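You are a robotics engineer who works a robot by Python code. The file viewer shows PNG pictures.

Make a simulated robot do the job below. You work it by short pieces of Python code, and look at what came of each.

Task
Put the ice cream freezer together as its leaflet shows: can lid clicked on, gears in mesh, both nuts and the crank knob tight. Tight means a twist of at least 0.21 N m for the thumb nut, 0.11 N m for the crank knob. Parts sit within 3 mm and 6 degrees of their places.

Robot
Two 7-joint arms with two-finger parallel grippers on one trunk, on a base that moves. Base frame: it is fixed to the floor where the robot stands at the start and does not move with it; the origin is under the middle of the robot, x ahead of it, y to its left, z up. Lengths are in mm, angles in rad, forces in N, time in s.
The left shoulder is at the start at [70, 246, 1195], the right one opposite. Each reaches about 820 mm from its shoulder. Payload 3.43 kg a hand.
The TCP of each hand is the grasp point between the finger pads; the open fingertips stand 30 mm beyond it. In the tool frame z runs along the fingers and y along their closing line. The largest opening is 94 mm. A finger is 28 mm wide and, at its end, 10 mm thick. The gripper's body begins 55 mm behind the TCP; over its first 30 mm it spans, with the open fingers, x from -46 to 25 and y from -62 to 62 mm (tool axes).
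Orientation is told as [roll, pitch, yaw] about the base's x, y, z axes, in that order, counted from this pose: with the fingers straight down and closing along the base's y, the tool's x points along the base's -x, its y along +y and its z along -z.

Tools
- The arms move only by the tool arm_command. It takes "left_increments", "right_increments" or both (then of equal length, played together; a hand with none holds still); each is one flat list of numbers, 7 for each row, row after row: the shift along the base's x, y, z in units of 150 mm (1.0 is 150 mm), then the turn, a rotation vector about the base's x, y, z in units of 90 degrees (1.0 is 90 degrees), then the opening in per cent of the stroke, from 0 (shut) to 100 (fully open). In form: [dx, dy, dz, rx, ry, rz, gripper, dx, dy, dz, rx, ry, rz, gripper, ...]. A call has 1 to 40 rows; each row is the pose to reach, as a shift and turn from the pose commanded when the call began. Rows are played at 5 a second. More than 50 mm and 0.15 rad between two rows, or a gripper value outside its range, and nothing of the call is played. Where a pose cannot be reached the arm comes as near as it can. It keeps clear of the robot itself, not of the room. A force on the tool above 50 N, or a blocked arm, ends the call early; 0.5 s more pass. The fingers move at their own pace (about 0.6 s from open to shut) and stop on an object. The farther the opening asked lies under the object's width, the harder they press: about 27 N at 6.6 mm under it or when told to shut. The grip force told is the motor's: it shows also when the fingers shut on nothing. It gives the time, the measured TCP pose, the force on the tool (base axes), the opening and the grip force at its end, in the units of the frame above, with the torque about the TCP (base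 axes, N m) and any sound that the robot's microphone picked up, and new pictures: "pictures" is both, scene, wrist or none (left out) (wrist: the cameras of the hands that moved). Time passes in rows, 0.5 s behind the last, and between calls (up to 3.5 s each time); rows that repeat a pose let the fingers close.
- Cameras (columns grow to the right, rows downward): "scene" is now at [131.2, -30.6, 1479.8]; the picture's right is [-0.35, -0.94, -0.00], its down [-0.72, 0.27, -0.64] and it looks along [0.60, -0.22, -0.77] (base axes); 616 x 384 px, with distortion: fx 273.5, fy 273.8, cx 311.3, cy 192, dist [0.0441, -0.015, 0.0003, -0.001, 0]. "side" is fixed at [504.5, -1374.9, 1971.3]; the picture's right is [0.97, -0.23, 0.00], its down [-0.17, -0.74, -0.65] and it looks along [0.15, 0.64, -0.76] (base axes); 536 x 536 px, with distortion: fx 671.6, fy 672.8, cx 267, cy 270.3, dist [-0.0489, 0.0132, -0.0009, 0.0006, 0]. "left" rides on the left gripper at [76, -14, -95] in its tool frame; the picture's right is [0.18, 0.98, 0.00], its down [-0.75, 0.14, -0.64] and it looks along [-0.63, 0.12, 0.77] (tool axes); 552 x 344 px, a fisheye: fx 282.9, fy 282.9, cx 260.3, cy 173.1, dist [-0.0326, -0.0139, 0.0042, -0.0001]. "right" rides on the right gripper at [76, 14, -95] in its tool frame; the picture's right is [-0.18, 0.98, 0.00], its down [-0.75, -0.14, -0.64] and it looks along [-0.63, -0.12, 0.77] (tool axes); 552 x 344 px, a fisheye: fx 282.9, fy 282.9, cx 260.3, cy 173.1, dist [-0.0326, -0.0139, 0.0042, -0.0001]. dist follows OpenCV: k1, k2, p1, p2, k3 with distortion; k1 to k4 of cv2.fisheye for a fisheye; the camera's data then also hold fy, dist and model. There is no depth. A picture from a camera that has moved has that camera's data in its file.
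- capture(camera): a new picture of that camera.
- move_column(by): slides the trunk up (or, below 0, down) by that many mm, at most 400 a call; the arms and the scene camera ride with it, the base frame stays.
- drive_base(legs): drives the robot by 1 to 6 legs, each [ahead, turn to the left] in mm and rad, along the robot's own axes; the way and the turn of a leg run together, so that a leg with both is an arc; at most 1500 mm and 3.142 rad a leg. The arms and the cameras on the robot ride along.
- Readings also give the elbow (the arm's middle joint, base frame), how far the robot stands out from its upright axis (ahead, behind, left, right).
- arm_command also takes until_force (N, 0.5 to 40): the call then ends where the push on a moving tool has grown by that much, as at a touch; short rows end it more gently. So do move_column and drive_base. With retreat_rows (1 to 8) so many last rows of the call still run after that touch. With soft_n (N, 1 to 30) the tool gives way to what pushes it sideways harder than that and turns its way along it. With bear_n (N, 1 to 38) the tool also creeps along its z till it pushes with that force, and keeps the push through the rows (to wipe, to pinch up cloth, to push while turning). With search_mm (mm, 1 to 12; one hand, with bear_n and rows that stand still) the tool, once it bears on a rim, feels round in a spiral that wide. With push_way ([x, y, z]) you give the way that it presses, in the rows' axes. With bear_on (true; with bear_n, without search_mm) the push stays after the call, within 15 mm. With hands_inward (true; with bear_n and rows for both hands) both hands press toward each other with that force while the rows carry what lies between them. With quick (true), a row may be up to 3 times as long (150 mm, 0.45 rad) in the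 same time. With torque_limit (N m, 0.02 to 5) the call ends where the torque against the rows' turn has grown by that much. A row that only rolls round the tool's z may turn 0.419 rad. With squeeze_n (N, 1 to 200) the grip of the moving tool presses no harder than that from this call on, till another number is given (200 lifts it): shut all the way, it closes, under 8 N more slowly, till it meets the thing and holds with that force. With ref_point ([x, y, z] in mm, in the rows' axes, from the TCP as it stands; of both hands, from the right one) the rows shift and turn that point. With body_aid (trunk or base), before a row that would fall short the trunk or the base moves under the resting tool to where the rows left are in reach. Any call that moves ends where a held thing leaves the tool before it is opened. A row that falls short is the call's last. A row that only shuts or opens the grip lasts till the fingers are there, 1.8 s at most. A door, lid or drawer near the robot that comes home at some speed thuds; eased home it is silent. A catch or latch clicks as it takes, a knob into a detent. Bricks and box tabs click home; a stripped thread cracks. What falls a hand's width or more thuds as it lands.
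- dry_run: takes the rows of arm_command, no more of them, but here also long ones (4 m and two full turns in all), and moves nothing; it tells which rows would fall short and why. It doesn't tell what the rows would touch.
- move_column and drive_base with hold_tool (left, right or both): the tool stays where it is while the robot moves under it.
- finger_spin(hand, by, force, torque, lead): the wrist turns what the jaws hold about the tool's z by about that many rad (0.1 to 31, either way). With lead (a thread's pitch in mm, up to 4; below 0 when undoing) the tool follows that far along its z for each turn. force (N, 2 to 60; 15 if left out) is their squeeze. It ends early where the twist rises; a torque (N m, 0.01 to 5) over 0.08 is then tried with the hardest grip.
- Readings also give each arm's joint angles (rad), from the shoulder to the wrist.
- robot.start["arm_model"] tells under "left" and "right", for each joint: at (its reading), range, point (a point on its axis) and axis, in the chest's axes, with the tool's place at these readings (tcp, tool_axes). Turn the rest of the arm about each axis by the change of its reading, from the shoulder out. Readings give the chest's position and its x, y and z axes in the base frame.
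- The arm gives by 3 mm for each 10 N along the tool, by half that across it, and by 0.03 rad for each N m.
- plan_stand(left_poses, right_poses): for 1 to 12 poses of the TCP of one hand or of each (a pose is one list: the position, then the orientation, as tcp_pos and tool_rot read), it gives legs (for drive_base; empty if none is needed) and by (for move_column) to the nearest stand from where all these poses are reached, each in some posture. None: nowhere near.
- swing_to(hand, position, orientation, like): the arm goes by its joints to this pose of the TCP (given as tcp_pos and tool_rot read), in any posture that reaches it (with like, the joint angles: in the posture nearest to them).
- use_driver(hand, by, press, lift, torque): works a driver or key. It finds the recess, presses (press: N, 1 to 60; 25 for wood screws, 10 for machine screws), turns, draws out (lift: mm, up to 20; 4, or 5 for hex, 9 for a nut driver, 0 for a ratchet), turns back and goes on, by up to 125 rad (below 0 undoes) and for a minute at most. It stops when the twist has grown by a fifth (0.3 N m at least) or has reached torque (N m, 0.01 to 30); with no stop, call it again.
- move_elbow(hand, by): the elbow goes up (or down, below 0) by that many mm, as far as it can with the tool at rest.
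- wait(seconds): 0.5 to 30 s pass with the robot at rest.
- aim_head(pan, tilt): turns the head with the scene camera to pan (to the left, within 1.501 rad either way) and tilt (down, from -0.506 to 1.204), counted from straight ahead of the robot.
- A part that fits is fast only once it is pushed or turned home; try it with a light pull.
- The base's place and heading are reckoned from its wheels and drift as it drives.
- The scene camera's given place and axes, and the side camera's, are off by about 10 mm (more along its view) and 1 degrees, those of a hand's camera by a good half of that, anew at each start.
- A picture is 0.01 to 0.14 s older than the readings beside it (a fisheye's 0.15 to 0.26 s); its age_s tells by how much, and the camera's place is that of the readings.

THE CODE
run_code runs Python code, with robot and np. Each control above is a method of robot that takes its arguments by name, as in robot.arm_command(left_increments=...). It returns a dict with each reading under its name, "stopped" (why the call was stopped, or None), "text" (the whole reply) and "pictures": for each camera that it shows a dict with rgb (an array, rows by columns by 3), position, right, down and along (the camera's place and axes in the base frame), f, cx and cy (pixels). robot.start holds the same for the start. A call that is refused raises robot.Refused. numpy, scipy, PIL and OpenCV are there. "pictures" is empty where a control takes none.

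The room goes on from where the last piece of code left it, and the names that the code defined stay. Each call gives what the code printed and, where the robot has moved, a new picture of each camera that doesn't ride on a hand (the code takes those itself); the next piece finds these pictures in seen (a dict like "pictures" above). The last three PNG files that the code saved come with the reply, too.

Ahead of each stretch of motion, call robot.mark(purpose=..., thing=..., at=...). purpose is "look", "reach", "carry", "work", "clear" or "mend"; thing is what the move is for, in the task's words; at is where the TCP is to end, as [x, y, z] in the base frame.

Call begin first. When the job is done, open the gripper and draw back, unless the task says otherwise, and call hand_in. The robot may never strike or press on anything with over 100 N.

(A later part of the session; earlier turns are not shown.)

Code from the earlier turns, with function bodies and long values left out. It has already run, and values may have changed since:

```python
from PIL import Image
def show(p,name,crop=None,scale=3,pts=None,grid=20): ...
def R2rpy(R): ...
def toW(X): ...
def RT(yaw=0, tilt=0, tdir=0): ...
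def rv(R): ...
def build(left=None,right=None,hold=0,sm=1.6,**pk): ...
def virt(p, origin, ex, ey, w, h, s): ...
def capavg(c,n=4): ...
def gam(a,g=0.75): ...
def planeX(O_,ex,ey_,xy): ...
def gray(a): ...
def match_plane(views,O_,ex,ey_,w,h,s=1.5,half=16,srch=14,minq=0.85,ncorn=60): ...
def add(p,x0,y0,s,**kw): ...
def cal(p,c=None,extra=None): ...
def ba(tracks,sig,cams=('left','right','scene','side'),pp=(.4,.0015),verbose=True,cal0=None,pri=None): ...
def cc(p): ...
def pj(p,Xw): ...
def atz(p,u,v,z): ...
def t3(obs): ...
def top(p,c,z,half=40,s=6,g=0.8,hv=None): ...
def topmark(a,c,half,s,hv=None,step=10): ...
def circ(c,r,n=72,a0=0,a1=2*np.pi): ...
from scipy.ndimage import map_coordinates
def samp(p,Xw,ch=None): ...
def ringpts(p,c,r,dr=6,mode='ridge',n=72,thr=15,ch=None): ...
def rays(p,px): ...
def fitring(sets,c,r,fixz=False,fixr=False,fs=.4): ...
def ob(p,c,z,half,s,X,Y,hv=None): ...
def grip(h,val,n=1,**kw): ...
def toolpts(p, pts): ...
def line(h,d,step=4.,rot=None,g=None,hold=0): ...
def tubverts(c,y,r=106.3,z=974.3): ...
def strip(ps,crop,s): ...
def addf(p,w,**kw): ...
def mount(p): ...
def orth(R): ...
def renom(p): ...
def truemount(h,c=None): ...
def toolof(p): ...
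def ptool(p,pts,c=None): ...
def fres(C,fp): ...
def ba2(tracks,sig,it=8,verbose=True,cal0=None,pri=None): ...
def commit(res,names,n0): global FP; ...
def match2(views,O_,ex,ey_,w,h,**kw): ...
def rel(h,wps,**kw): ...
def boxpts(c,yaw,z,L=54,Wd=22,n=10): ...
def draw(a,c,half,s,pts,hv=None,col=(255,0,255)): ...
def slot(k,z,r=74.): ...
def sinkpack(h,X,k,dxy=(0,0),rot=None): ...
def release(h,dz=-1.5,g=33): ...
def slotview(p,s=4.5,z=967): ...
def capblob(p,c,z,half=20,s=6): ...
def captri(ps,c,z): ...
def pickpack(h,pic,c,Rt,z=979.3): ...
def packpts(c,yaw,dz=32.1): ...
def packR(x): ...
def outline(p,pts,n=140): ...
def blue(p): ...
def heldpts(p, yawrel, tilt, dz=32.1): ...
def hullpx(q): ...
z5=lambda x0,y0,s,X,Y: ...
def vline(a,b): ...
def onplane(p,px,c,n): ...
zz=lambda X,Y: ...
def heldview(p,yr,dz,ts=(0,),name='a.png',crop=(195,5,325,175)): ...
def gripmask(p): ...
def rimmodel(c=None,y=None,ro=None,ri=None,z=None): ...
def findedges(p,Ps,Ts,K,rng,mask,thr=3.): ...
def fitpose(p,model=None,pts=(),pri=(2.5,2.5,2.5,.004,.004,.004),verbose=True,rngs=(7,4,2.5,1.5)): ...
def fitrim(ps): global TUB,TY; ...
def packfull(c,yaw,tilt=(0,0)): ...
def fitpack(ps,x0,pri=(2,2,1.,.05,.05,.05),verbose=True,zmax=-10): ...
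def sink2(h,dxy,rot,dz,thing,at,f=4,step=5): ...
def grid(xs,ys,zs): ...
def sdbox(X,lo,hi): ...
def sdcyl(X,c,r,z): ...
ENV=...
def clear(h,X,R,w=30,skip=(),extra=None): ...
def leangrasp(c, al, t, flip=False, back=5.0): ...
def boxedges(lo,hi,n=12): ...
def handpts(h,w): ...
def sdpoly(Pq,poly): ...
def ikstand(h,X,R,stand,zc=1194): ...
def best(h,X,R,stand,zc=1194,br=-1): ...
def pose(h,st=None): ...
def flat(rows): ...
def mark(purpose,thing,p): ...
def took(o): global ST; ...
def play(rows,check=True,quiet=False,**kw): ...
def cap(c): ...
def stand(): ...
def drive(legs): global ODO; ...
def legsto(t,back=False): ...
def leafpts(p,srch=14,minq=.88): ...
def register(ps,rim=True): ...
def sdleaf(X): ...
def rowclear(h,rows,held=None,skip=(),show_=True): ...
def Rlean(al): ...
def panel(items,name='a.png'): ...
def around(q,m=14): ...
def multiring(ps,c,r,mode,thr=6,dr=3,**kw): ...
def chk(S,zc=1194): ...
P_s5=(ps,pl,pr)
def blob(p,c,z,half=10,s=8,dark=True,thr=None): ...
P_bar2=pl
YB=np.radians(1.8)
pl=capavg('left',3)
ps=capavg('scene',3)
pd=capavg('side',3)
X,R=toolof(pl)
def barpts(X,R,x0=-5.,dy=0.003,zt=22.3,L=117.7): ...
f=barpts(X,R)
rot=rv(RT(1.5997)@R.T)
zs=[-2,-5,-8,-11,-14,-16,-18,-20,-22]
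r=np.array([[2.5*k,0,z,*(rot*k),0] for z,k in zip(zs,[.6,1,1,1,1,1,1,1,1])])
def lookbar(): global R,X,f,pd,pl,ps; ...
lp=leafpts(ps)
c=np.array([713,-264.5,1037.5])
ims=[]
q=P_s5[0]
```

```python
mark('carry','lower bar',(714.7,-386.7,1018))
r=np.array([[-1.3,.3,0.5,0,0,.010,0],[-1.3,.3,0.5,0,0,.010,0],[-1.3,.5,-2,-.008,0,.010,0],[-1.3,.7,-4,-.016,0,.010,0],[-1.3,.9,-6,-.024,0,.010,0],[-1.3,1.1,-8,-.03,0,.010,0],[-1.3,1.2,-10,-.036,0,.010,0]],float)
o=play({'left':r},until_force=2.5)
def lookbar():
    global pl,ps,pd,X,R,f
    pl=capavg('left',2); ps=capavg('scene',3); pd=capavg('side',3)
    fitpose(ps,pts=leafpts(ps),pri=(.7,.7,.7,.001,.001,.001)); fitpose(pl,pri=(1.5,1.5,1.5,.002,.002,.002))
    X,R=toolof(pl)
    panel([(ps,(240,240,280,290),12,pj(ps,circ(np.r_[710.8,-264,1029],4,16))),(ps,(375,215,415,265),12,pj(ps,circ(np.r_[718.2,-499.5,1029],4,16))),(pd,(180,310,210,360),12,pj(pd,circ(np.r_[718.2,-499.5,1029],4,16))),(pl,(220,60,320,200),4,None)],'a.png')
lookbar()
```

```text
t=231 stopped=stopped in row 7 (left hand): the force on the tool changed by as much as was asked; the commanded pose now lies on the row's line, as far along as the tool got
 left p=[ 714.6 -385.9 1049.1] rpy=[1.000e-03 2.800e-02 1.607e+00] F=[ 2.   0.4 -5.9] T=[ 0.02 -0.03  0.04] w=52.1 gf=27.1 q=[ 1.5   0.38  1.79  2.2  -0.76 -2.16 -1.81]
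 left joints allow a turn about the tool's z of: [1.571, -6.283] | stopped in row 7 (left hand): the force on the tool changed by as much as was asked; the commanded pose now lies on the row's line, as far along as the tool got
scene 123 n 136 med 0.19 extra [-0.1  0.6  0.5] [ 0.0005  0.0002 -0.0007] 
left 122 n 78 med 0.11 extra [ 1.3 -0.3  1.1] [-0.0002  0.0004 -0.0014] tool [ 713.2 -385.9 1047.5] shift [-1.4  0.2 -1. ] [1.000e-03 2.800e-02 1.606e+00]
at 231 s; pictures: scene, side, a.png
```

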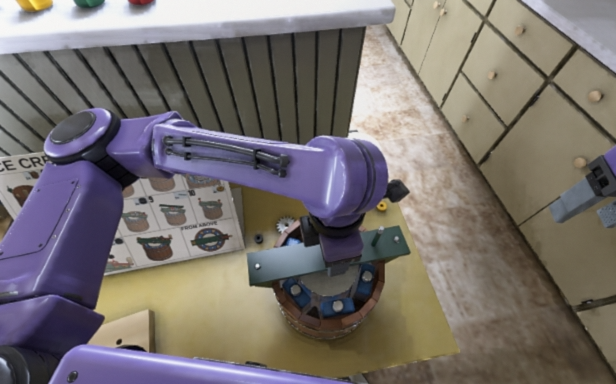

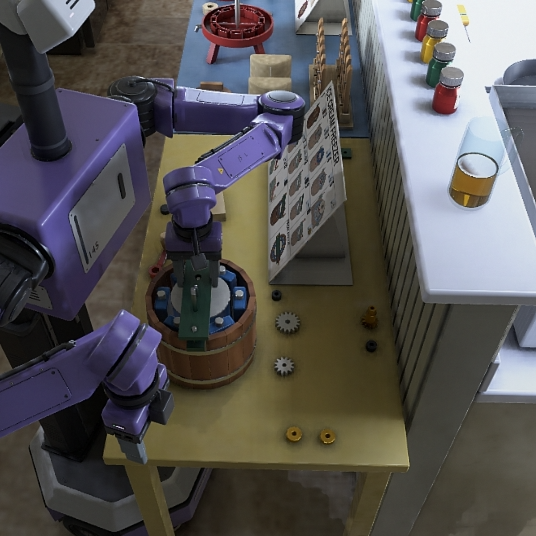

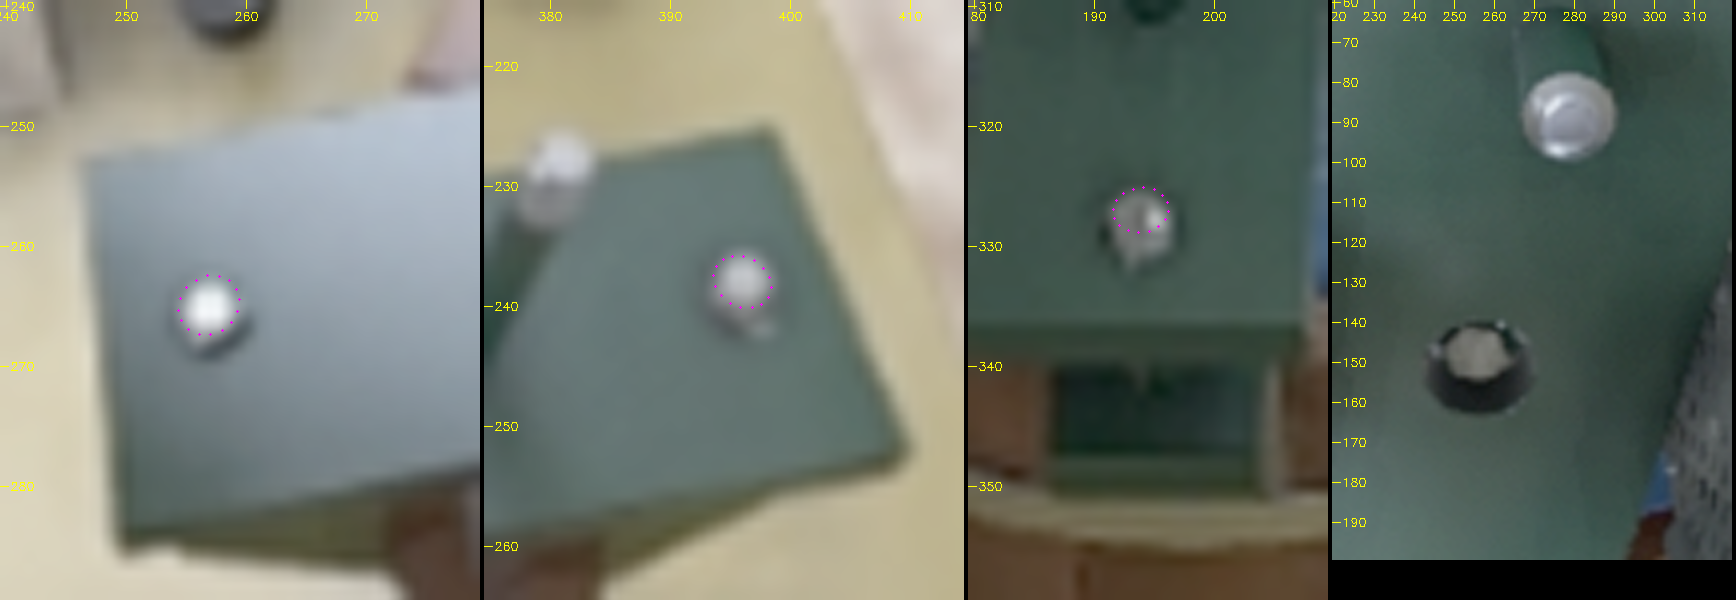

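```python
mark('carry','lower bar',(714.7,-386.7,1018))
o=sink2('left',(0.9,0.1),np.array([0,0,-.002]),-35,'lower bar',(714.7,-386.7,1018),f=7,step=4)
lookbar()
```

```text
t=234 stopped=stopped in row 9 (left hand): the force on the tool changed by as much as was asked; the commanded pose now lies on the row's line, as far along as the tool got
 left p=[ 716.5 -384.9 1019.9] rpy=[0.002 0.035 1.607] F=[-0.7 -0.9 -1.3] T=[-0.19 -0.02  0.01] w=52.1 gf=26.8 q=[ 1.44  0.39  1.76  2.21 -0.87 -2.13 -1.84]
 left joints allow a turn about the tool's z of: [1.571, -6.283] | stopped in row 9 (left hand): the force on the tool changed by as much as was asked; the commanded pose now lies on the row's line, as far along as the tool got
scene 126 n 119 med 0.13 extra [-0.   0.4  0.9] [ 0.0008  0.0004 -0.0003] 
left 125 n 79 med 0.11 extra [ 2.9  0.2 -0.3] [-0.0005  0.0068 -0.0011] tool [ 714.6 -385.9 1020. ] shift [-2.  -0.5  0.3] [-0.002  0.034  1.603]
at 234 s; pictures: scene, side, a.png
```

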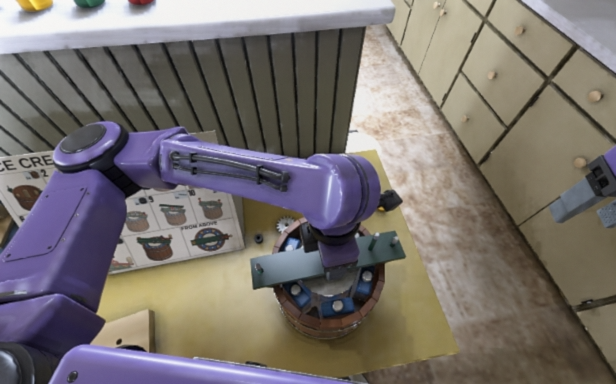

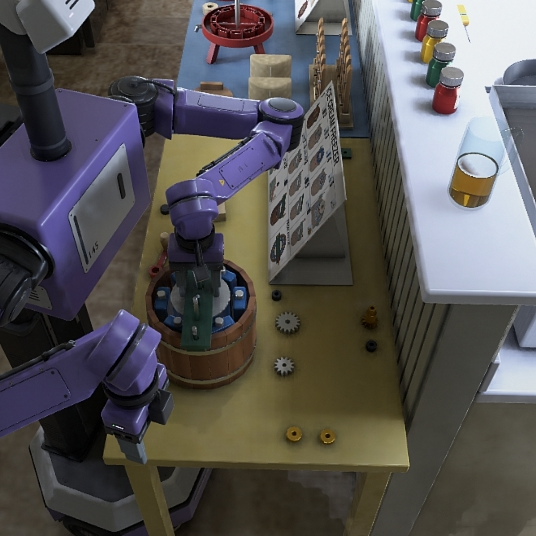

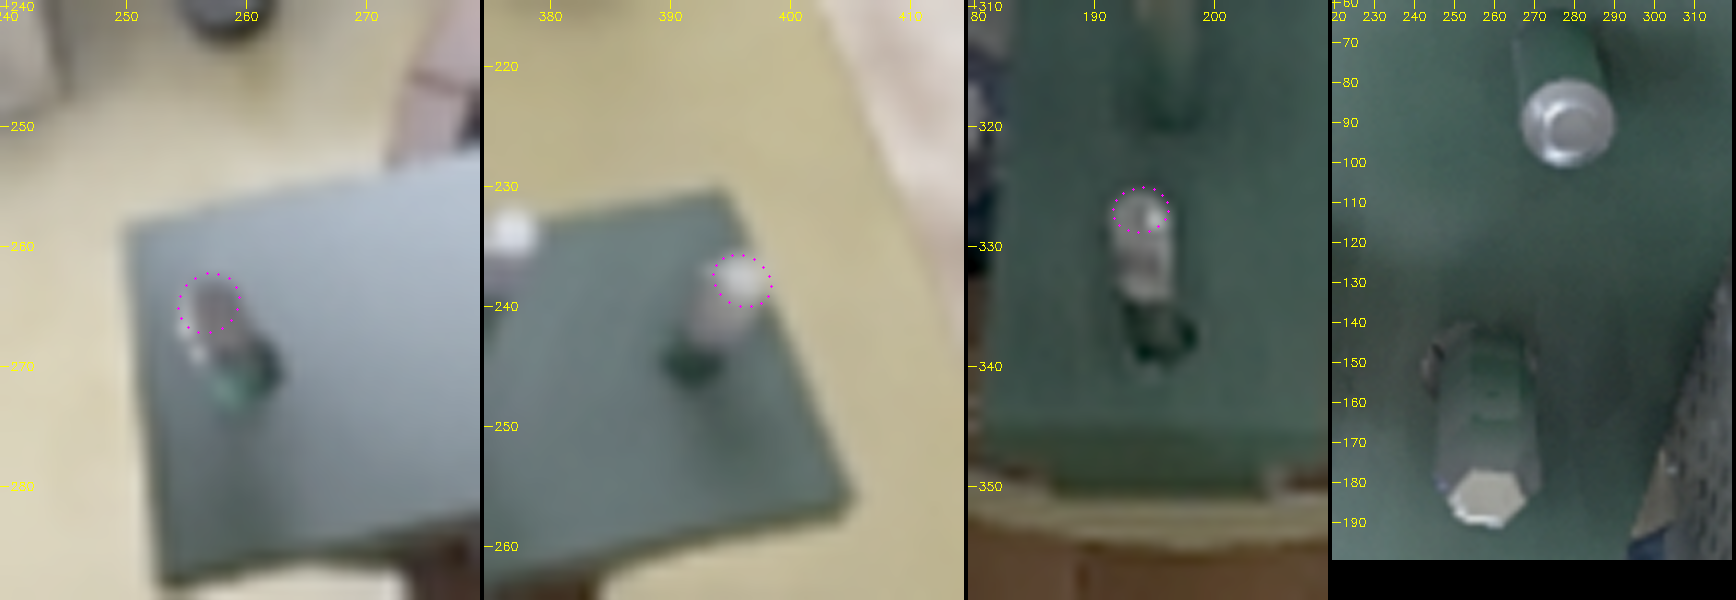

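```python
mark('clear','lower bar',(716,-386,1085))
p,R=pose('left'); rot=rv(RT(1.60)@R.T); print(rot)
r=np.array([[0,0,-1,0,0,0,0],[0,0,-1,0,0,0,66],[0,0,-1,0,0,0,68]]+[[0,0,z,*(rot*k),70] for z,k in ((10,.2),(32,.6),(54,1),(64,1))],float)
o=play({'left':r})
pl=capavg('left',4); ps=capavg('scene',3); pd=capavg('side',3)
fitpose(ps,pts=leafpts(ps),pri=(.7,.7,.7,.001,.001,.001)); fitpose(pl,pri=(1.5,1.5,1.5,.002,.002,.002))
P_b6=(ps,pl,pd)
show(dict(rgb=gam(pl['rgb'])),'a.png',(120,0,400,260),4)
panel([(ps,(240,210,420,310),6,None),(pd,(160,240,240,360),5,None)],'b.png')
```

```text
[ 0.03504668 -0.00085644 -0.00684234]
t=236 stopped=None
 left p=[ 717.2 -384.5 1085.2] rpy=[ 0.003 -0.005  1.599] F=[ 0.   0.6 -0.2] T=[ 0.02 -0.01  0.01] w=65.8 gf=0.0 q=[ 1.65  0.37  1.81  2.14 -0.59 -2.19 -1.82]
 left joints allow a turn about the tool's z of: [1.745, -6.109]
scene 129 n 135 med 0.15 extra [-0.3  0.3  0.4] [ 0.0009  0.     -0.0004] 
left 128 n 83 med 0.11 extra [ 2.3 -0.9  1.5] [ 0.0004  0.0005 -0.    ] tool [ 714.8 -385.1 1083.5] shift [-2.2 -0.2 -1.7] [ 0.002 -0.004  1.598]
at 236 s; pictures: scene, side, a.png, b.png
```

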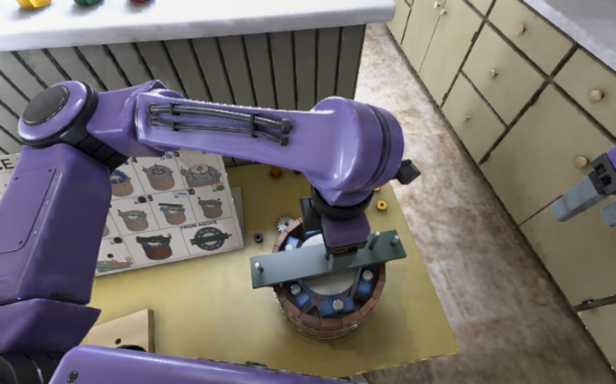

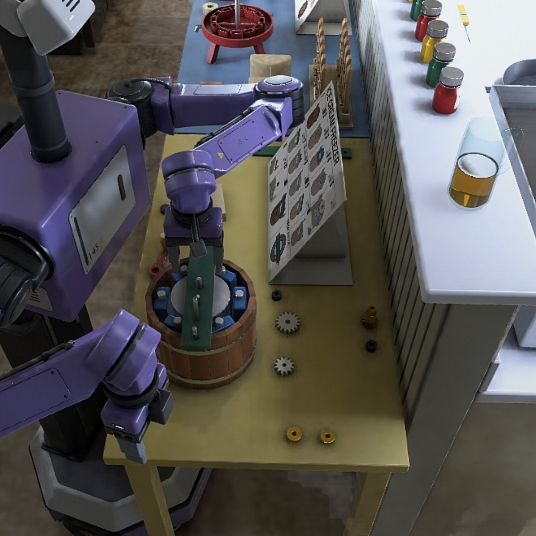

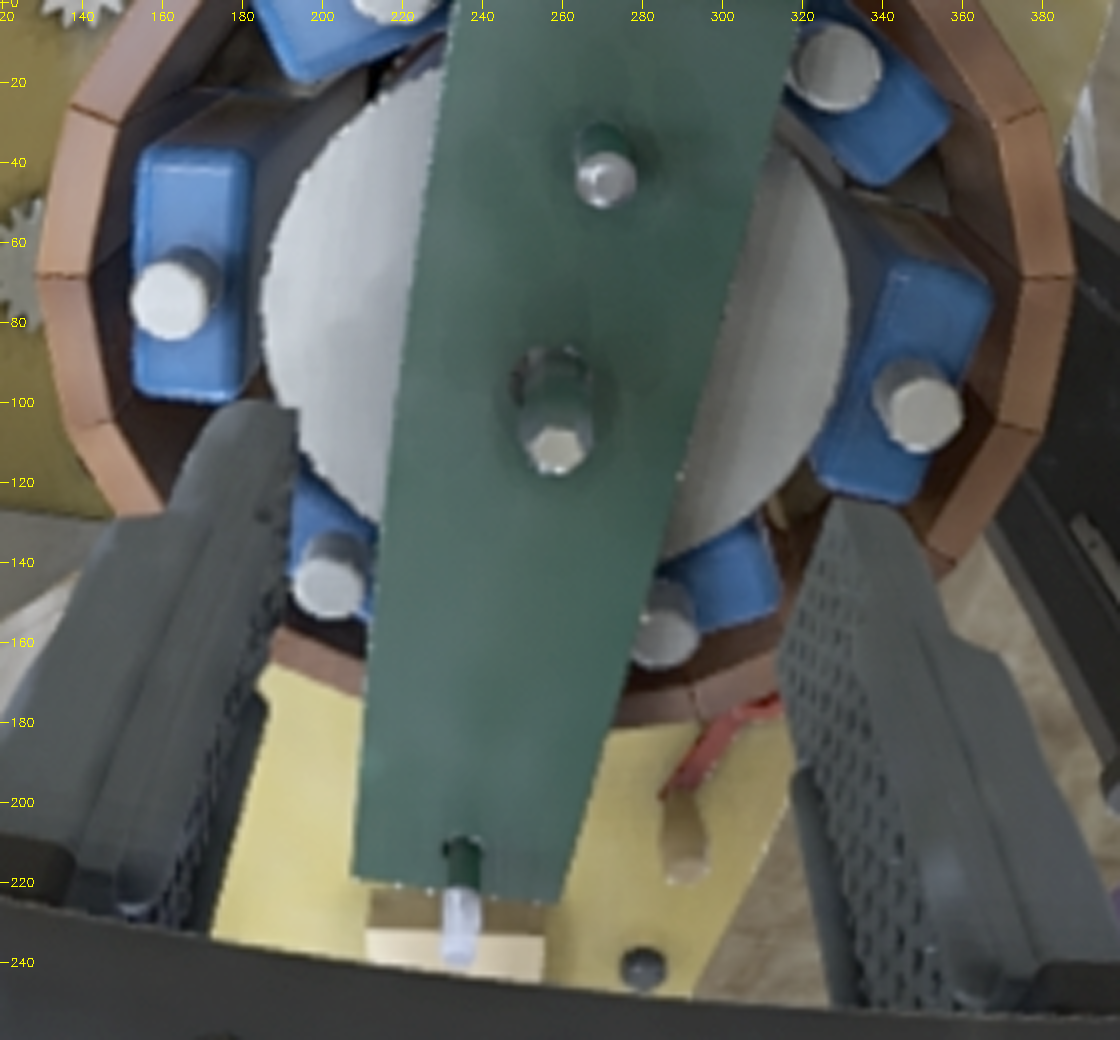

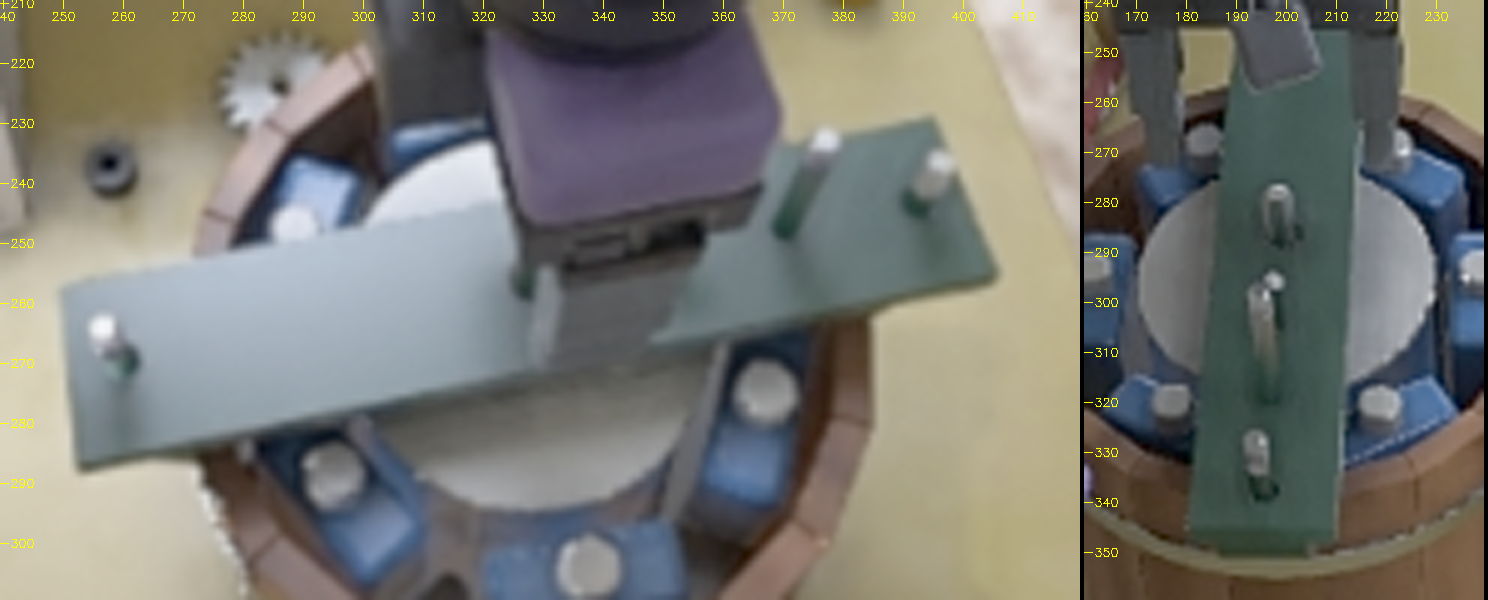

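```python
ps,pl,pd=P_b6
print('shaft',t3([(pl,258.0,111.7),(pd,198.0,277.6)]))
print('pin',t3([(pl,270.0,44.6),(pd,197.0,295.3)]))
print('post',t3([(ps,376.4,232.6),(pd,194.0,297.5)]))
print('corner FR',t3([(ps,405.0,254.3),(pd,180.6,344.5)]),'BR',t3([(ps,394.6,228.7),(pd,209.4,345.0)]))
print('corner FL',t3([(ps,252.0,286.3),(pl,258.7,224.5)]),'BL',t3([(ps,249.0,256.8),(pl,207.3,218.2)]))
ims=[]
c=(715,-381.5)
for z in (1023,):
    a=top(pl,c,z,10,20); topmark(a,c,10,20,step=5); ims.append(a)
q=P_bar2
b,_=blob(q,(887,-315),810,10); print(b)
a=top(q,b,810,33,6); a=np.pad(a,((0,400-a.shape[0]),(0,0),(0,0))); topmark(a,b,33,6); ims.append(a)
a=top(q,b,810,10,20); topmark(a,b,10,20,step=5); ims.append(a)
q=P_s5[1]
b,_=blob(q,(885,-316),810,10); print(b)
a=top(q,b,810,33,6); a=np.pad(a,((0,400-a.shape[0]),(0,0),(0,0))); topmark(a,b,33,6); ims.append(a)
Image.fromarray(np.hstack(ims)).save('a.png')
```

```text
shaft (array([ 714.5, -384.1, 1025.4]), [0.2, 0.2])
pin (array([ 716.7, -425.8, 1025. ]), [0.4, 0.4])
post (array([ 717.5, -458.3, 1059.8]), [1.0, 1.0])
corner FR (array([ 695.2, -515.6,  998.9]), [1.1, 1.1]) BR (array([ 745.4, -514.5,  998.3]), [0.8, 0.8])
corner FL (array([ 685.9, -250.6,  997.8]), [0.4, 0.4]) BL (array([ 736.6, -247.6,  997.2]), [0.7, 0.7])
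[ 887.34 -316.54  810.  ]
[ 888.02 -316.88  810.  ]
at 236 s; pictures: a.png
```

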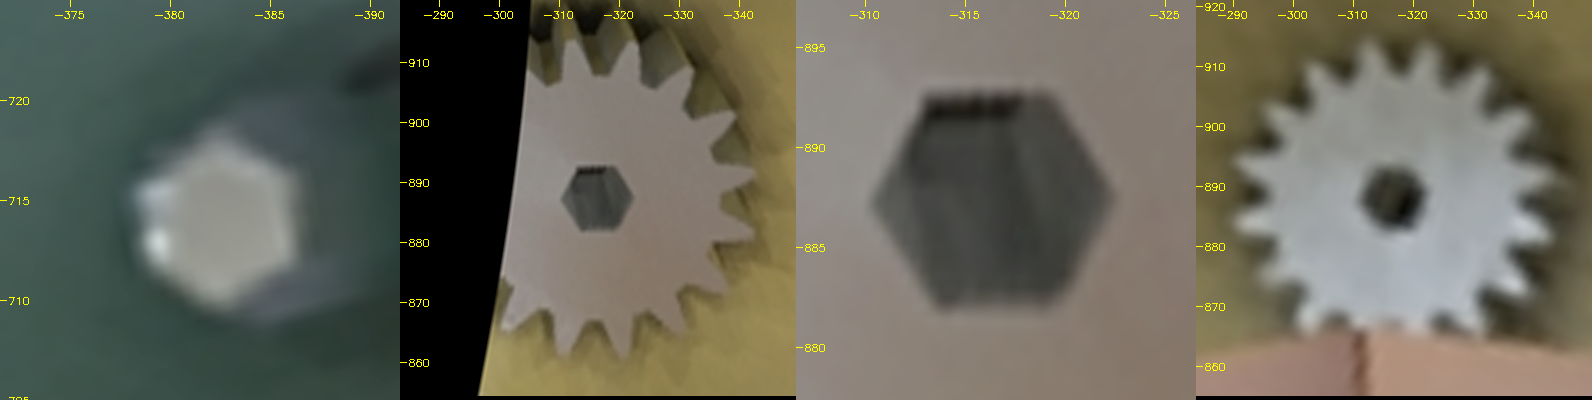

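```python
PIN=np.array([716.5,-425.2,1023.]); POST=np.array([717.5,-458.6,1059.]); SH=np.array([714.3,-382.5,1024.]); BARZ=998.
def sdbar(X,z0,z1,hw):
    c,s=np.cos(YB),np.sin(YB); d=X[:,:2]-[714.9,-381.8]; Q=np.c_[d[:,0]*c+d[:,1]*s,-d[:,0]*s+d[:,1]*c,X[:,2]]; return sdbox(Q,[-hw,-134,z0],[hw,134,z1])
ENV['bar']=lambda X:sdbar(X,990,998,26)
ENV['pins']=lambda X:np.minimum(sdcyl(X,PIN,4,1024),sdcyl(X,POST,4,1060))
Rg=RT(np.radians(112.5))
rows=build(left=[((800,-360,1080),None,72,34),((872,-325,1030),None,74),((885,-317,950),Rg,75),((885,-317,888),Rg,75,28)])
rowclear('left',rows)
mark('reach','big gear',(885,-317,831))
o=play(rows)
pl=capavg('left',3); X,R=toolof(pl); print(X,R2rpy(R))
b,dd=blob(pl,(887,-316),810,11); print(b,dd)
a=top(pl,b,810,40,8); topmark(a,b,40,8); Image.fromarray(a).save('b.png')
show(dict(rgb=gam(pl['rgb'])),'a.png',None,2)
```

```text
clear [34, 29, 32, 51, 40, 19, 18, 19, 23, 23, 23, 23] worst (13.4, 'finger', 'tub') row 6
t=239 stopped=None
 left p=[ 883.9 -317.5  887.6] rpy=[ 1.000e-03 -5.000e-03  1.959e+00] F=[-0.3 -1.1 -0.3] T=[-0.01 -0.02  0.02] w=70.0 gf=0.0 q=[ 1.02  0.67  1.87  1.9  -1.31 -2.03 -2.2 ]
 left joints allow a turn about the tool's z of: [0.873, -5.236]
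[ 883.87252627 -318.04954232  887.23382402] [ 6.24672509e-04 -4.87895319e-03  1.95971586e+00]
[ 886.48 -316.28  810.  ] 10.52
at 239 s; pictures: scene, side, b.png, a.png
```

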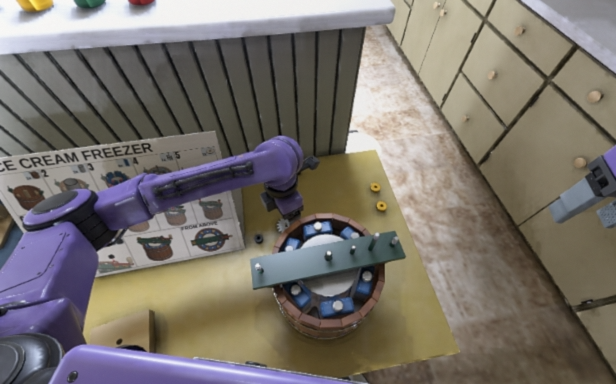

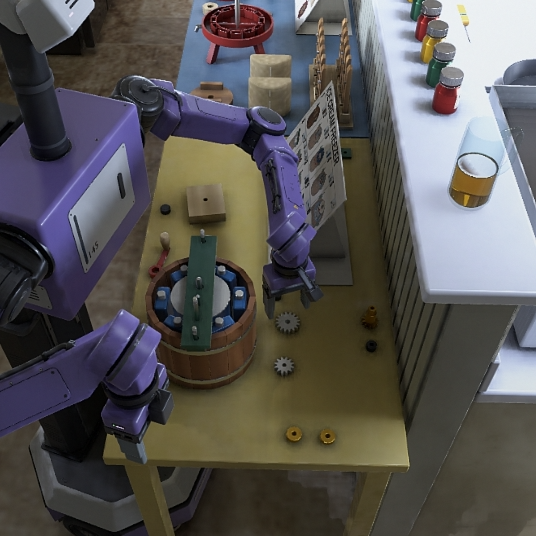

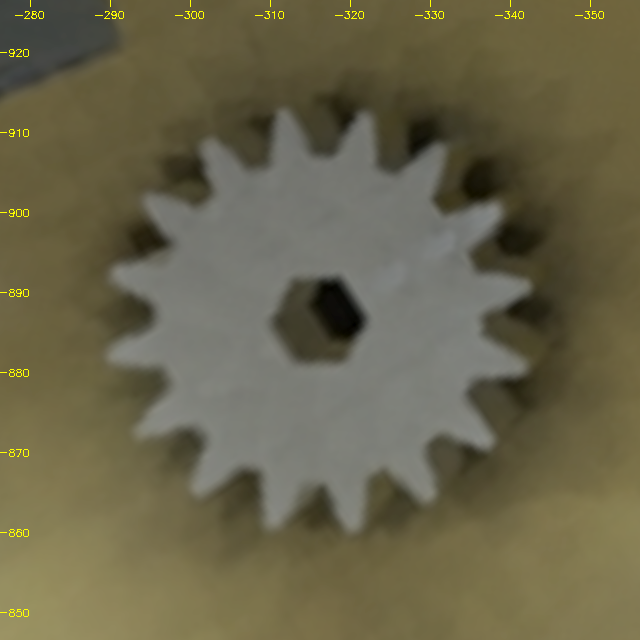

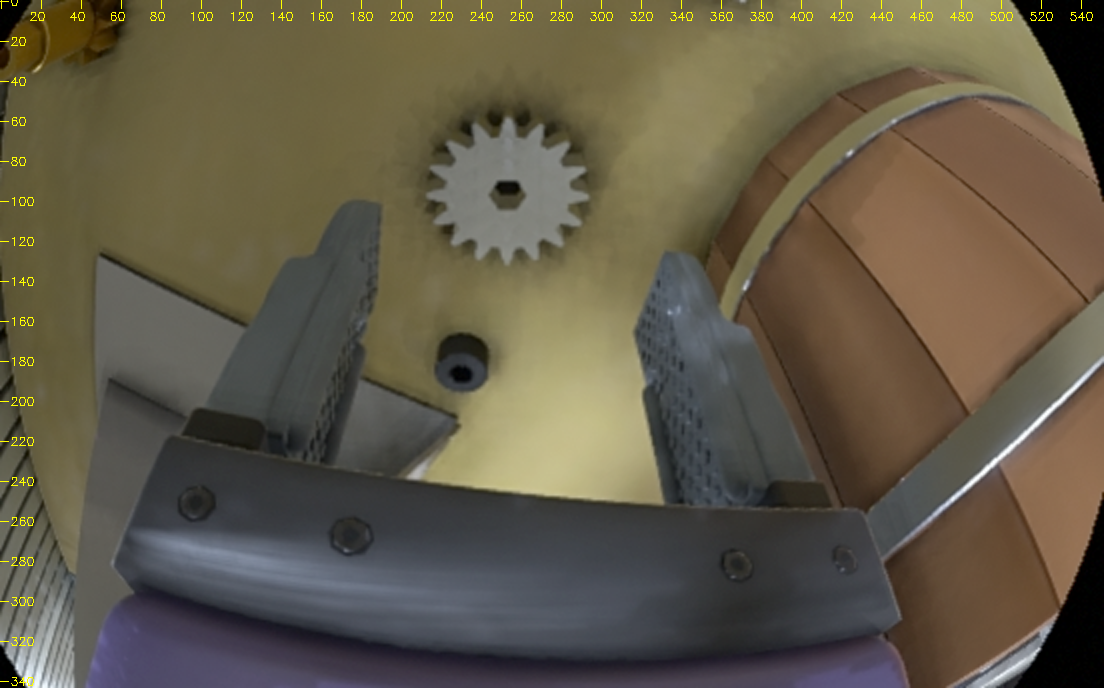

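```python
from scipy.optimize import minimize
def gearpoly(c,N,ph,rt,rr,wt=.7,wr=3.0):
    out=[]
    for k in range(N):
        a=ph+2*np.pi*k/N; e=np.array([np.cos(a),np.sin(a)]); t=np.array([-e[1],e[0]])
        for r,w in ((rr,-wr),(rt,-wt),(rt,wt),(rr,wr)): out.append(np.r_[np.array(c[:2])+e*r+t*w,c[2]])
    return np.array(out)
def gearfit(p,c,N,rt,rr,ch=2,sel=None,sign=1):
    im=p['rgb'][...,ch].astype(float) if not callable(ch) else ch(p['rgb'].astype(float)); msk=gripmask(p)
    def edges(x):
        G=gearpoly((x[0],x[1],c[2]),N,x[2],rt*x[3],rr*x[3]); A=G; B=np.roll(G,-1,0); d=B-A; L=np.linalg.norm(d,axis=1); n=np.c_[d[:,1],-d[:,0],0*L]/L[:,None]
        Pp=np.vstack([A+d*s for s in (.2,.5,.8)]); return Pp,np.vstack([n]*3),np.r_[L,L,L]
    def sc(x):
        Pp,n,L=edges(x); q=pj(p,Pp); ok=map_coordinates(msk,[q[:,1],q[:,0]],order=0,cval=1)==0
        if sel is not None: ok&=sel(Pp)
        a=pj(p,Pp-n*.6); b=pj(p,Pp+n*.6); f=lambda q:map_coordinates(im,[q[:,1],q[:,0]],order=1,mode='nearest')
        return -sign*((f(a)-f(b))*L*ok).sum()/L.sum()
    st=min(([c[0]+a,c[1]+b,ph,1] for ph in np.arange(8)/8*2*np.pi/N for a in (-1.5,0,1.5) for b in (-1.5,0,1.5)),key=sc)
    s=minimize(sc,st,method='Nelder-Mead',options=dict(initial_simplex=np.vstack([st,st+np.diag([.7,.7,.03,.02])]),xatol=1e-3,fatol=1e-3)); x=s.x
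    print('gear',x[:2].round(2),'tooth deg',np.degrees(x[2]%(2*np.pi/N)).round(1),'scale',x[3].round(3),'score',round(-s.fun,1)); return x
x=gearfit(pl,(886.4,-316.1,810),16,27,20.5); P_bg=pl
gap=x[2]+np.pi/16; yaw=gap+np.round((1.96-gap)/(np.pi/8))*np.pi/8; print(np.degrees(yaw))
def godown(h,X,R,tgt,Rt,g0,g1,thing,step=6,f=3):
    d=np.array(tgt)-X; rot=rv(Rt@R.T); n=int(np.ceil(abs(d[2])/step)); s=np.arange(1,n+1)/n; k=np.minimum(1,np.arange(1,n+1)/max(n//2-1,1))
    mark('reach',thing,tgt); print('move',d.round(1),rot.round(3))
    return play({h:np.c_[d[0]*k,d[1]*k,d[2]*s,np.outer(k,rot),g0+(g1-g0)*s]},until_force=f)
o=godown('left',X,R,(x[0],x[1],831),RT(yaw),75,68,'big gear')
pl=capavg('left',2); X,R=toolof(pl); print(X,R2rpy(R))
x=gearfit(pl,(x[0],x[1],810),16,27,20.5)
show(dict(rgb=gam(pl['rgb'])),'a.png',(130,50,400,260),4,pts=pj(pl,gearpoly((x[0],x[1],810),16,x[2],27*x[3],20.5*x[3])))
```

```text
gear [ 886.45 -316.12] tooth deg 9.5 scale 0.99 score 47.1
110.79559267474362
move [  2.6   1.9 -56.2] [-0.004 -0.002 -0.026]
t=242 stopped=None
 left p=[ 886.5 -315.2  831.5] rpy=[-2.00e-03 -1.00e-03  1.94e+00] F=[-0.3  0.7 -0.3] T=[0.01 0.   0.02] w=64.6 gf=0.1 q=[ 0.92  0.66  1.85  1.83 -1.49 -1.89 -2.33]
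 left joints allow a turn about the tool's z of: [0.524, -5.236]
[ 886.21372997 -315.95232087  830.22484967] [-2.24029510e-03 -4.00845388e-04  1.93901271e+00]
gear [ 887.71 -315.97] tooth deg 9.5 scale 0.986 score 50.0
at 242 s; pictures: scene, side, a.png
```

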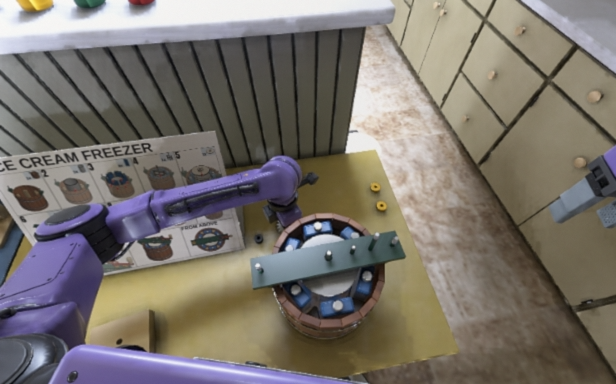

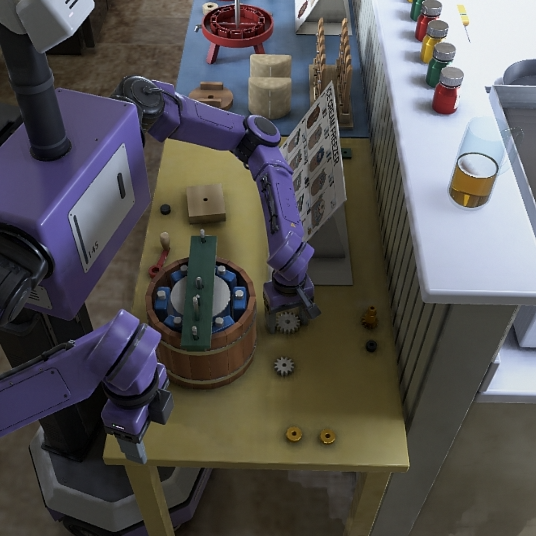

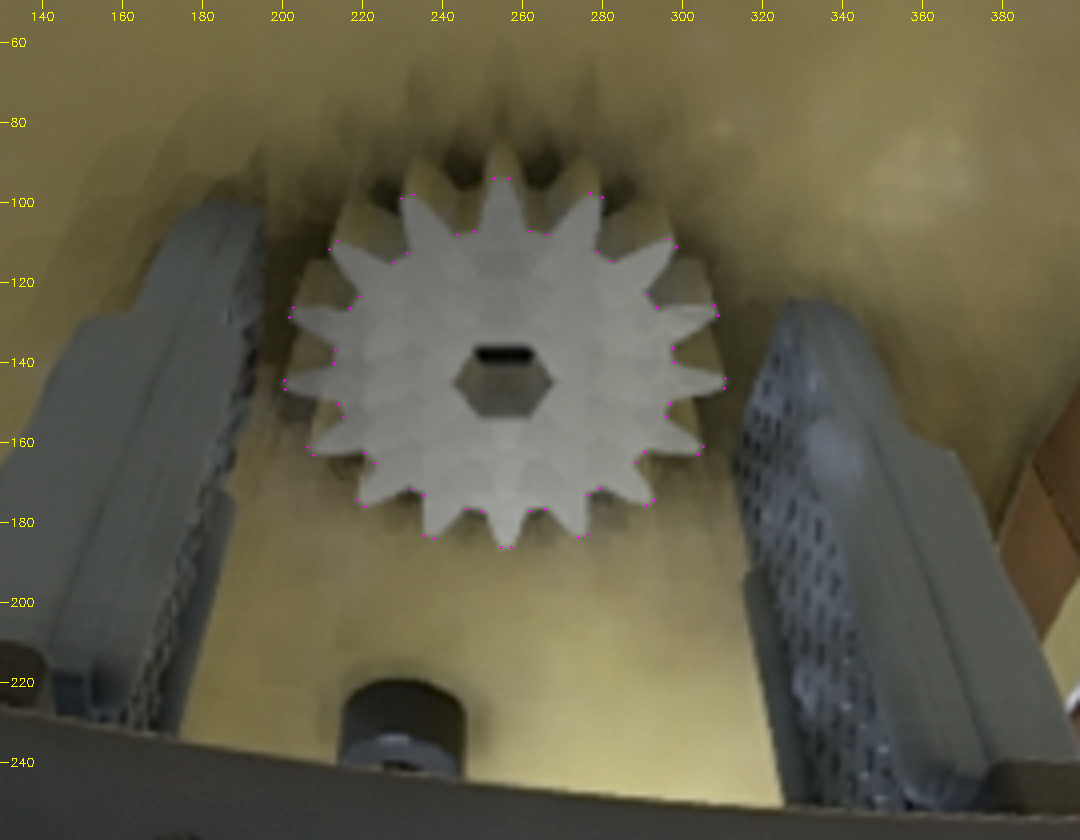

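```python
o=play({'left':np.array([[1.1,0.2,0,0,0,0,0]]*3,float)},check=False)
pl=capavg('left',2); X,R=toolof(pl)
x=gearfit(pl,(x[0],x[1],X[2]-20),16,27,20.5); 
GB=R.T@(np.r_[x[:2],X[2]-20]-X); print('in hand',GB.round(2), 'tooth rel',np.degrees((x[2]-R2rpy(R)[2])%(np.pi/8)))
held=np.vstack([circ((0,0,z),27,16) for z in (20,30)])
Rp=RT(np.radians(79.6))
rows=build(left=[((888,-316,900),None,0,28),((888,-320,1000),None,0),((860,-330,1070),RT(1.75),0),((770,-365,1078),Rp,0,34),((715.5,-382.3,1074),Rp,0,22),((715.5,-382.3,1066),Rp,0,8)])
rowclear('left',rows,held=held,skip=(('finger','table'),('held','table')))
play(rows,check='only');
```

```text
t=242 stopped=None
 left p=[ 888.3 -315.6  830.8] rpy=[-4.00e-03 -1.00e-03  1.94e+00] F=[-0.2  0.6  0.5] T=[-0.02 -0.04  0.  ] w=51.4 gf=26.7 q=[ 0.92  0.65  1.85  1.83 -1.49 -1.89 -2.33]
 left joints allow a turn about the tool's z of: [0.524, -5.236] | left_mean force: [-0.28, 0.04, 0.18] | right_mean force: [-0.34, -0.04, 0.34]
gear [ 887.86 -316.4 ] tooth deg 9.6 scale 0.982 score 36.2
in hand [ 0.63 -0.09 20.  ] tooth rel 10.943770604162788
clear [29, 29, 29, 29, 50, 44, 47, 60, 64, 47, 27, 22, 19, 14, 12] worst (12.0, 'finger', 'dasher') row 14
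15 every row is in reach
at 243 s; pictures: scene, side
```

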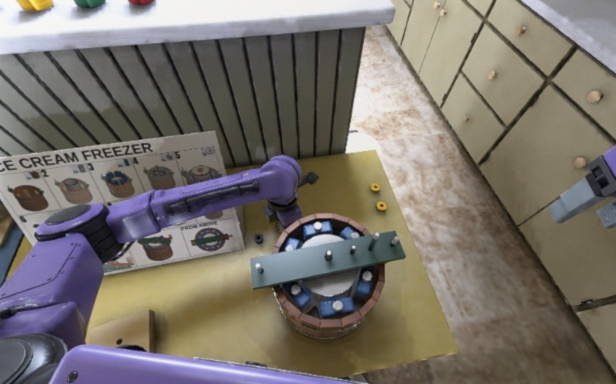

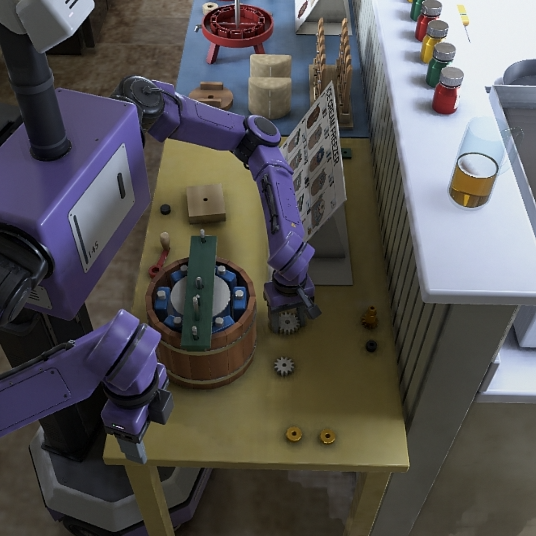

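```python
mark('carry','big gear',(714.3,-382.3,1029))
o=play(rows)
def look3():
    global pl,ps,pd,X,R
    pl=capavg('left',3); ps=capavg('scene',3); pd=capavg('side',3)
    fitpose(ps,pts=leafpts(ps),pri=(.7,.7,.7,.001,.001,.001)); fitpose(pl,pri=(1.5,1.5,1.5,.002,.002,.002))
    X,R=toolof(pl)
look3()
x=gearfit(pl,X+R@GB,16,27,20.5,ch=0)
print('pin now',blob(pl,PIN,1023,8,dark=False),'pin before',blob(P_b6[1],PIN,1023,8,dark=False),'shaft before',blob(P_b6[1],SH,1024,8,dark=False))
panel([(pl,(170,0,350,220),4,pj(pl,[PIN,SH,POST])),(pd,(170,245,230,320),8,pj(pd,[PIN,SH,POST,X+R@GB])),(ps,(290,210,380,290),6,pj(ps,[PIN,SH,POST,X+R@GB]))],'a.png')
```

```text
t=246 stopped=None
 left p=[ 715.  -381.8 1066.2] rpy=[-3.000e-03  1.000e-03  1.384e+00] F=[ 0.  -1.3 -1. ] T=[-0.02  0.   -0.02] w=51.4 gf=26.8 q=[ 1.54  0.37  1.83  2.18 -0.65 -2.24 -1.98]
 left joints allow a turn about the tool's z of: [1.396, -6.283]
scene 135 n 138 med 0.17 extra [-0.1  0.3  0.5] [ 0.001   0.0001 -0.0008] 
left 134 n 89 med 0.11 extra [ 2.9 -0.2 -1.2] [ 0.0011 -0.0007  0.0047] tool [ 711.7 -382.8 1066.8] shift [-3.  -0.8  0.9] [-0.005  0.     1.389]
gear [ 711.73 -383.34] tooth deg 0.5 scale 0.983 score 35.8
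pin now (array([ 716.21, -424.99, 1023.  ]), np.float64(6.27)) pin before (array([ 716.84, -425.42, 1023.  ]), np.float64(6.84)) shaft before (array([ 714.02, -383.  , 1024.  ]), np.float64(7.82))
at 246 s; pictures: scene, side, a.png
```

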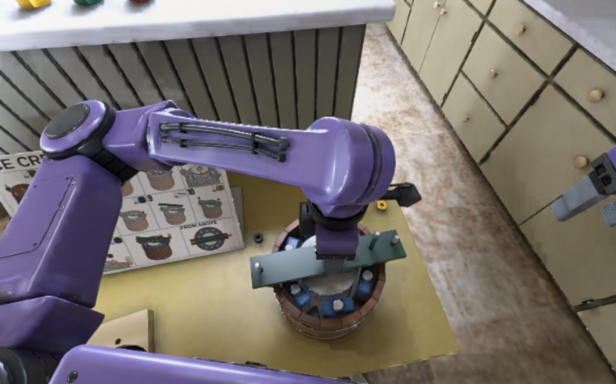

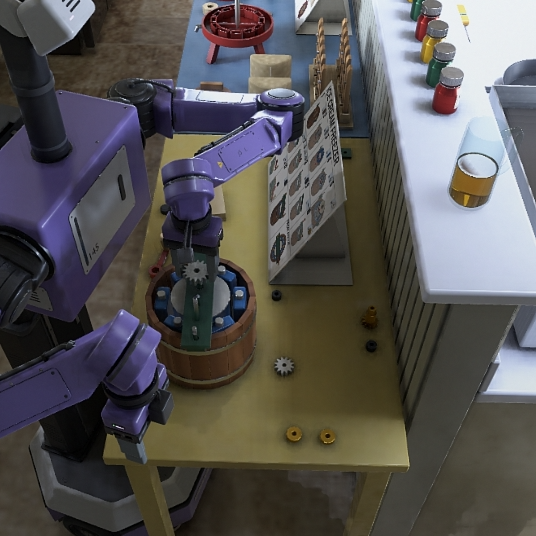

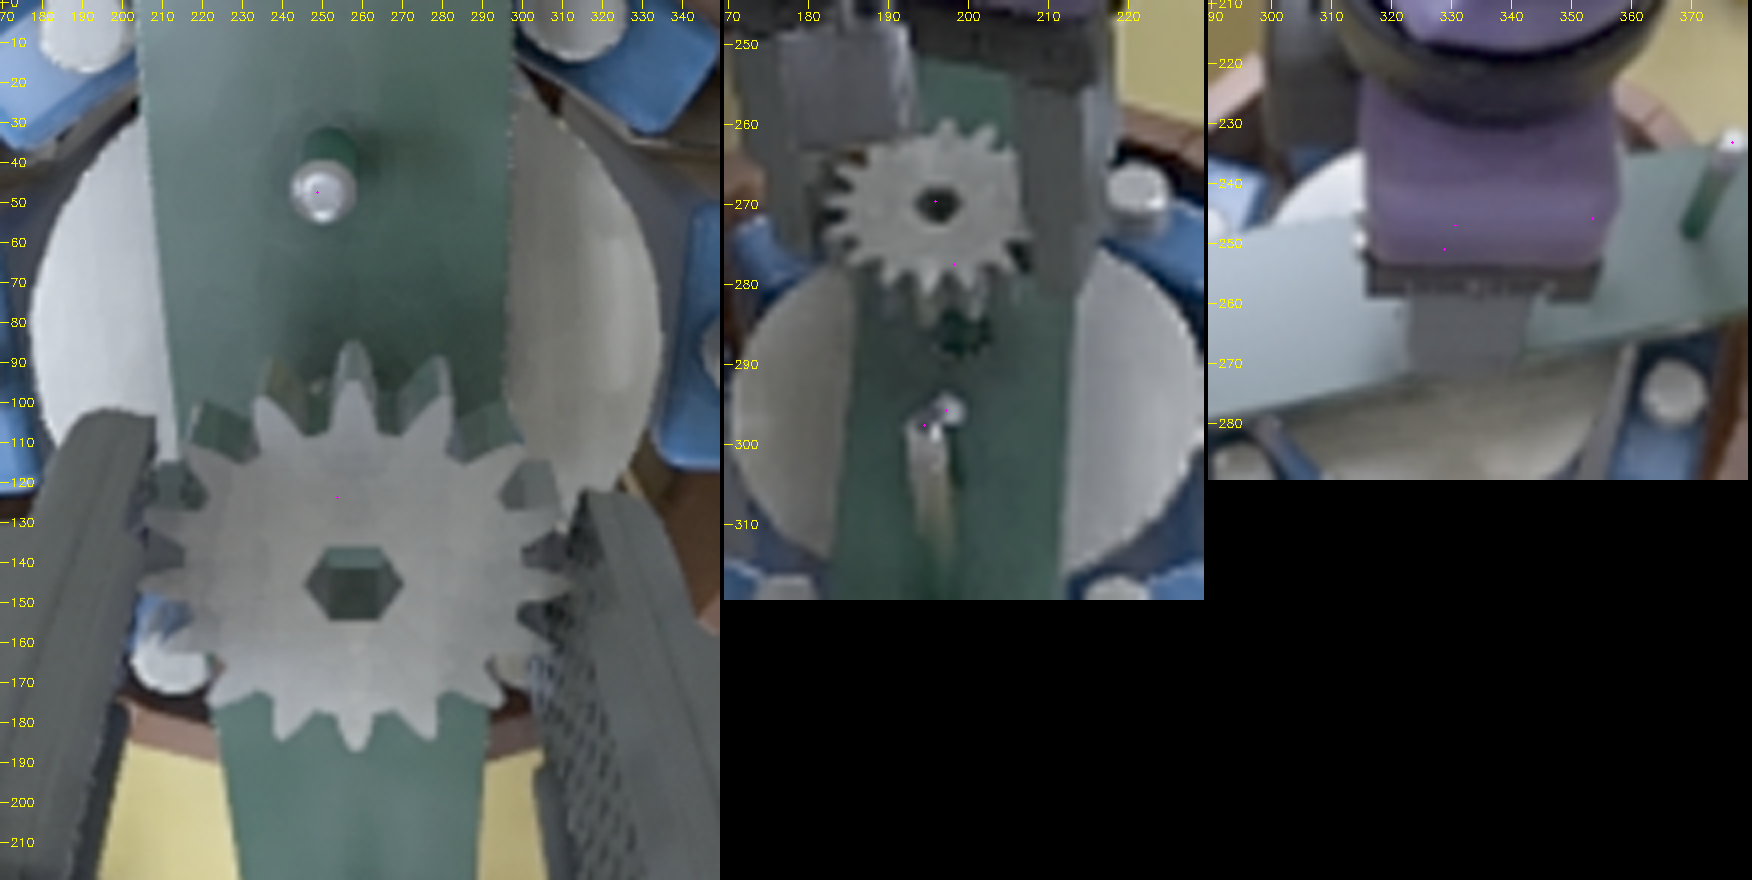

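```python
rot=rv(RT(np.radians(79.6))@R.T)
o=sink2('left',(1.4,0.0),rot,-42,'big gear',(714.3,-382.3,1029),f=4,step=4)
look3()
x=gearfit(pl,X+R@GB,16,27,20.5,ch=0)
panel([(pl,(170,0,350,220),4,pj(pl,[PIN,SH,POST])),(pd,(170,245,230,320),8,pj(pd,[PIN,SH,POST,X+R@GB]))],'a.png')
```

```text
t=249 stopped=stopped in row 11 (left hand): the force on the tool changed by as much as was asked; the commanded pose now lies on the row's line, as far along as the tool got
 left p=[ 716.6 -382.2 1031.1] rpy=[0.005 0.005 1.383] F=[0.2 0.6 0.1] T=[ 0.01 -0.01 -0.01] w=51.4 gf=26.8 q=[ 1.45  0.38  1.79  2.19 -0.77 -2.22 -2.01]
 left joints allow a turn about the tool's z of: [1.396, -6.283] | stopped in row 11 (left hand): the force on the tool changed by as much as was asked; the commanded pose now lies on the row's line, as far along as the tool got
scene 138 n 117 med 0.15 extra [-0.1  0.3  0.8] [ 0.0008  0.0003 -0.0004] 
left 137 n 78 med 0.1 extra [ 2.3 -0.8  0.3] [ 0.0005  0.0014 -0.0029] tool [ 714.2 -382.8 1030.8] shift [-2.1 -0.4 -0.6] [0.006 0.003 1.38 ]
gear [ 713.99 -383.49] tooth deg 0.0 scale 0.985 score 42.0
at 249 s; pictures: scene, side, a.png
```

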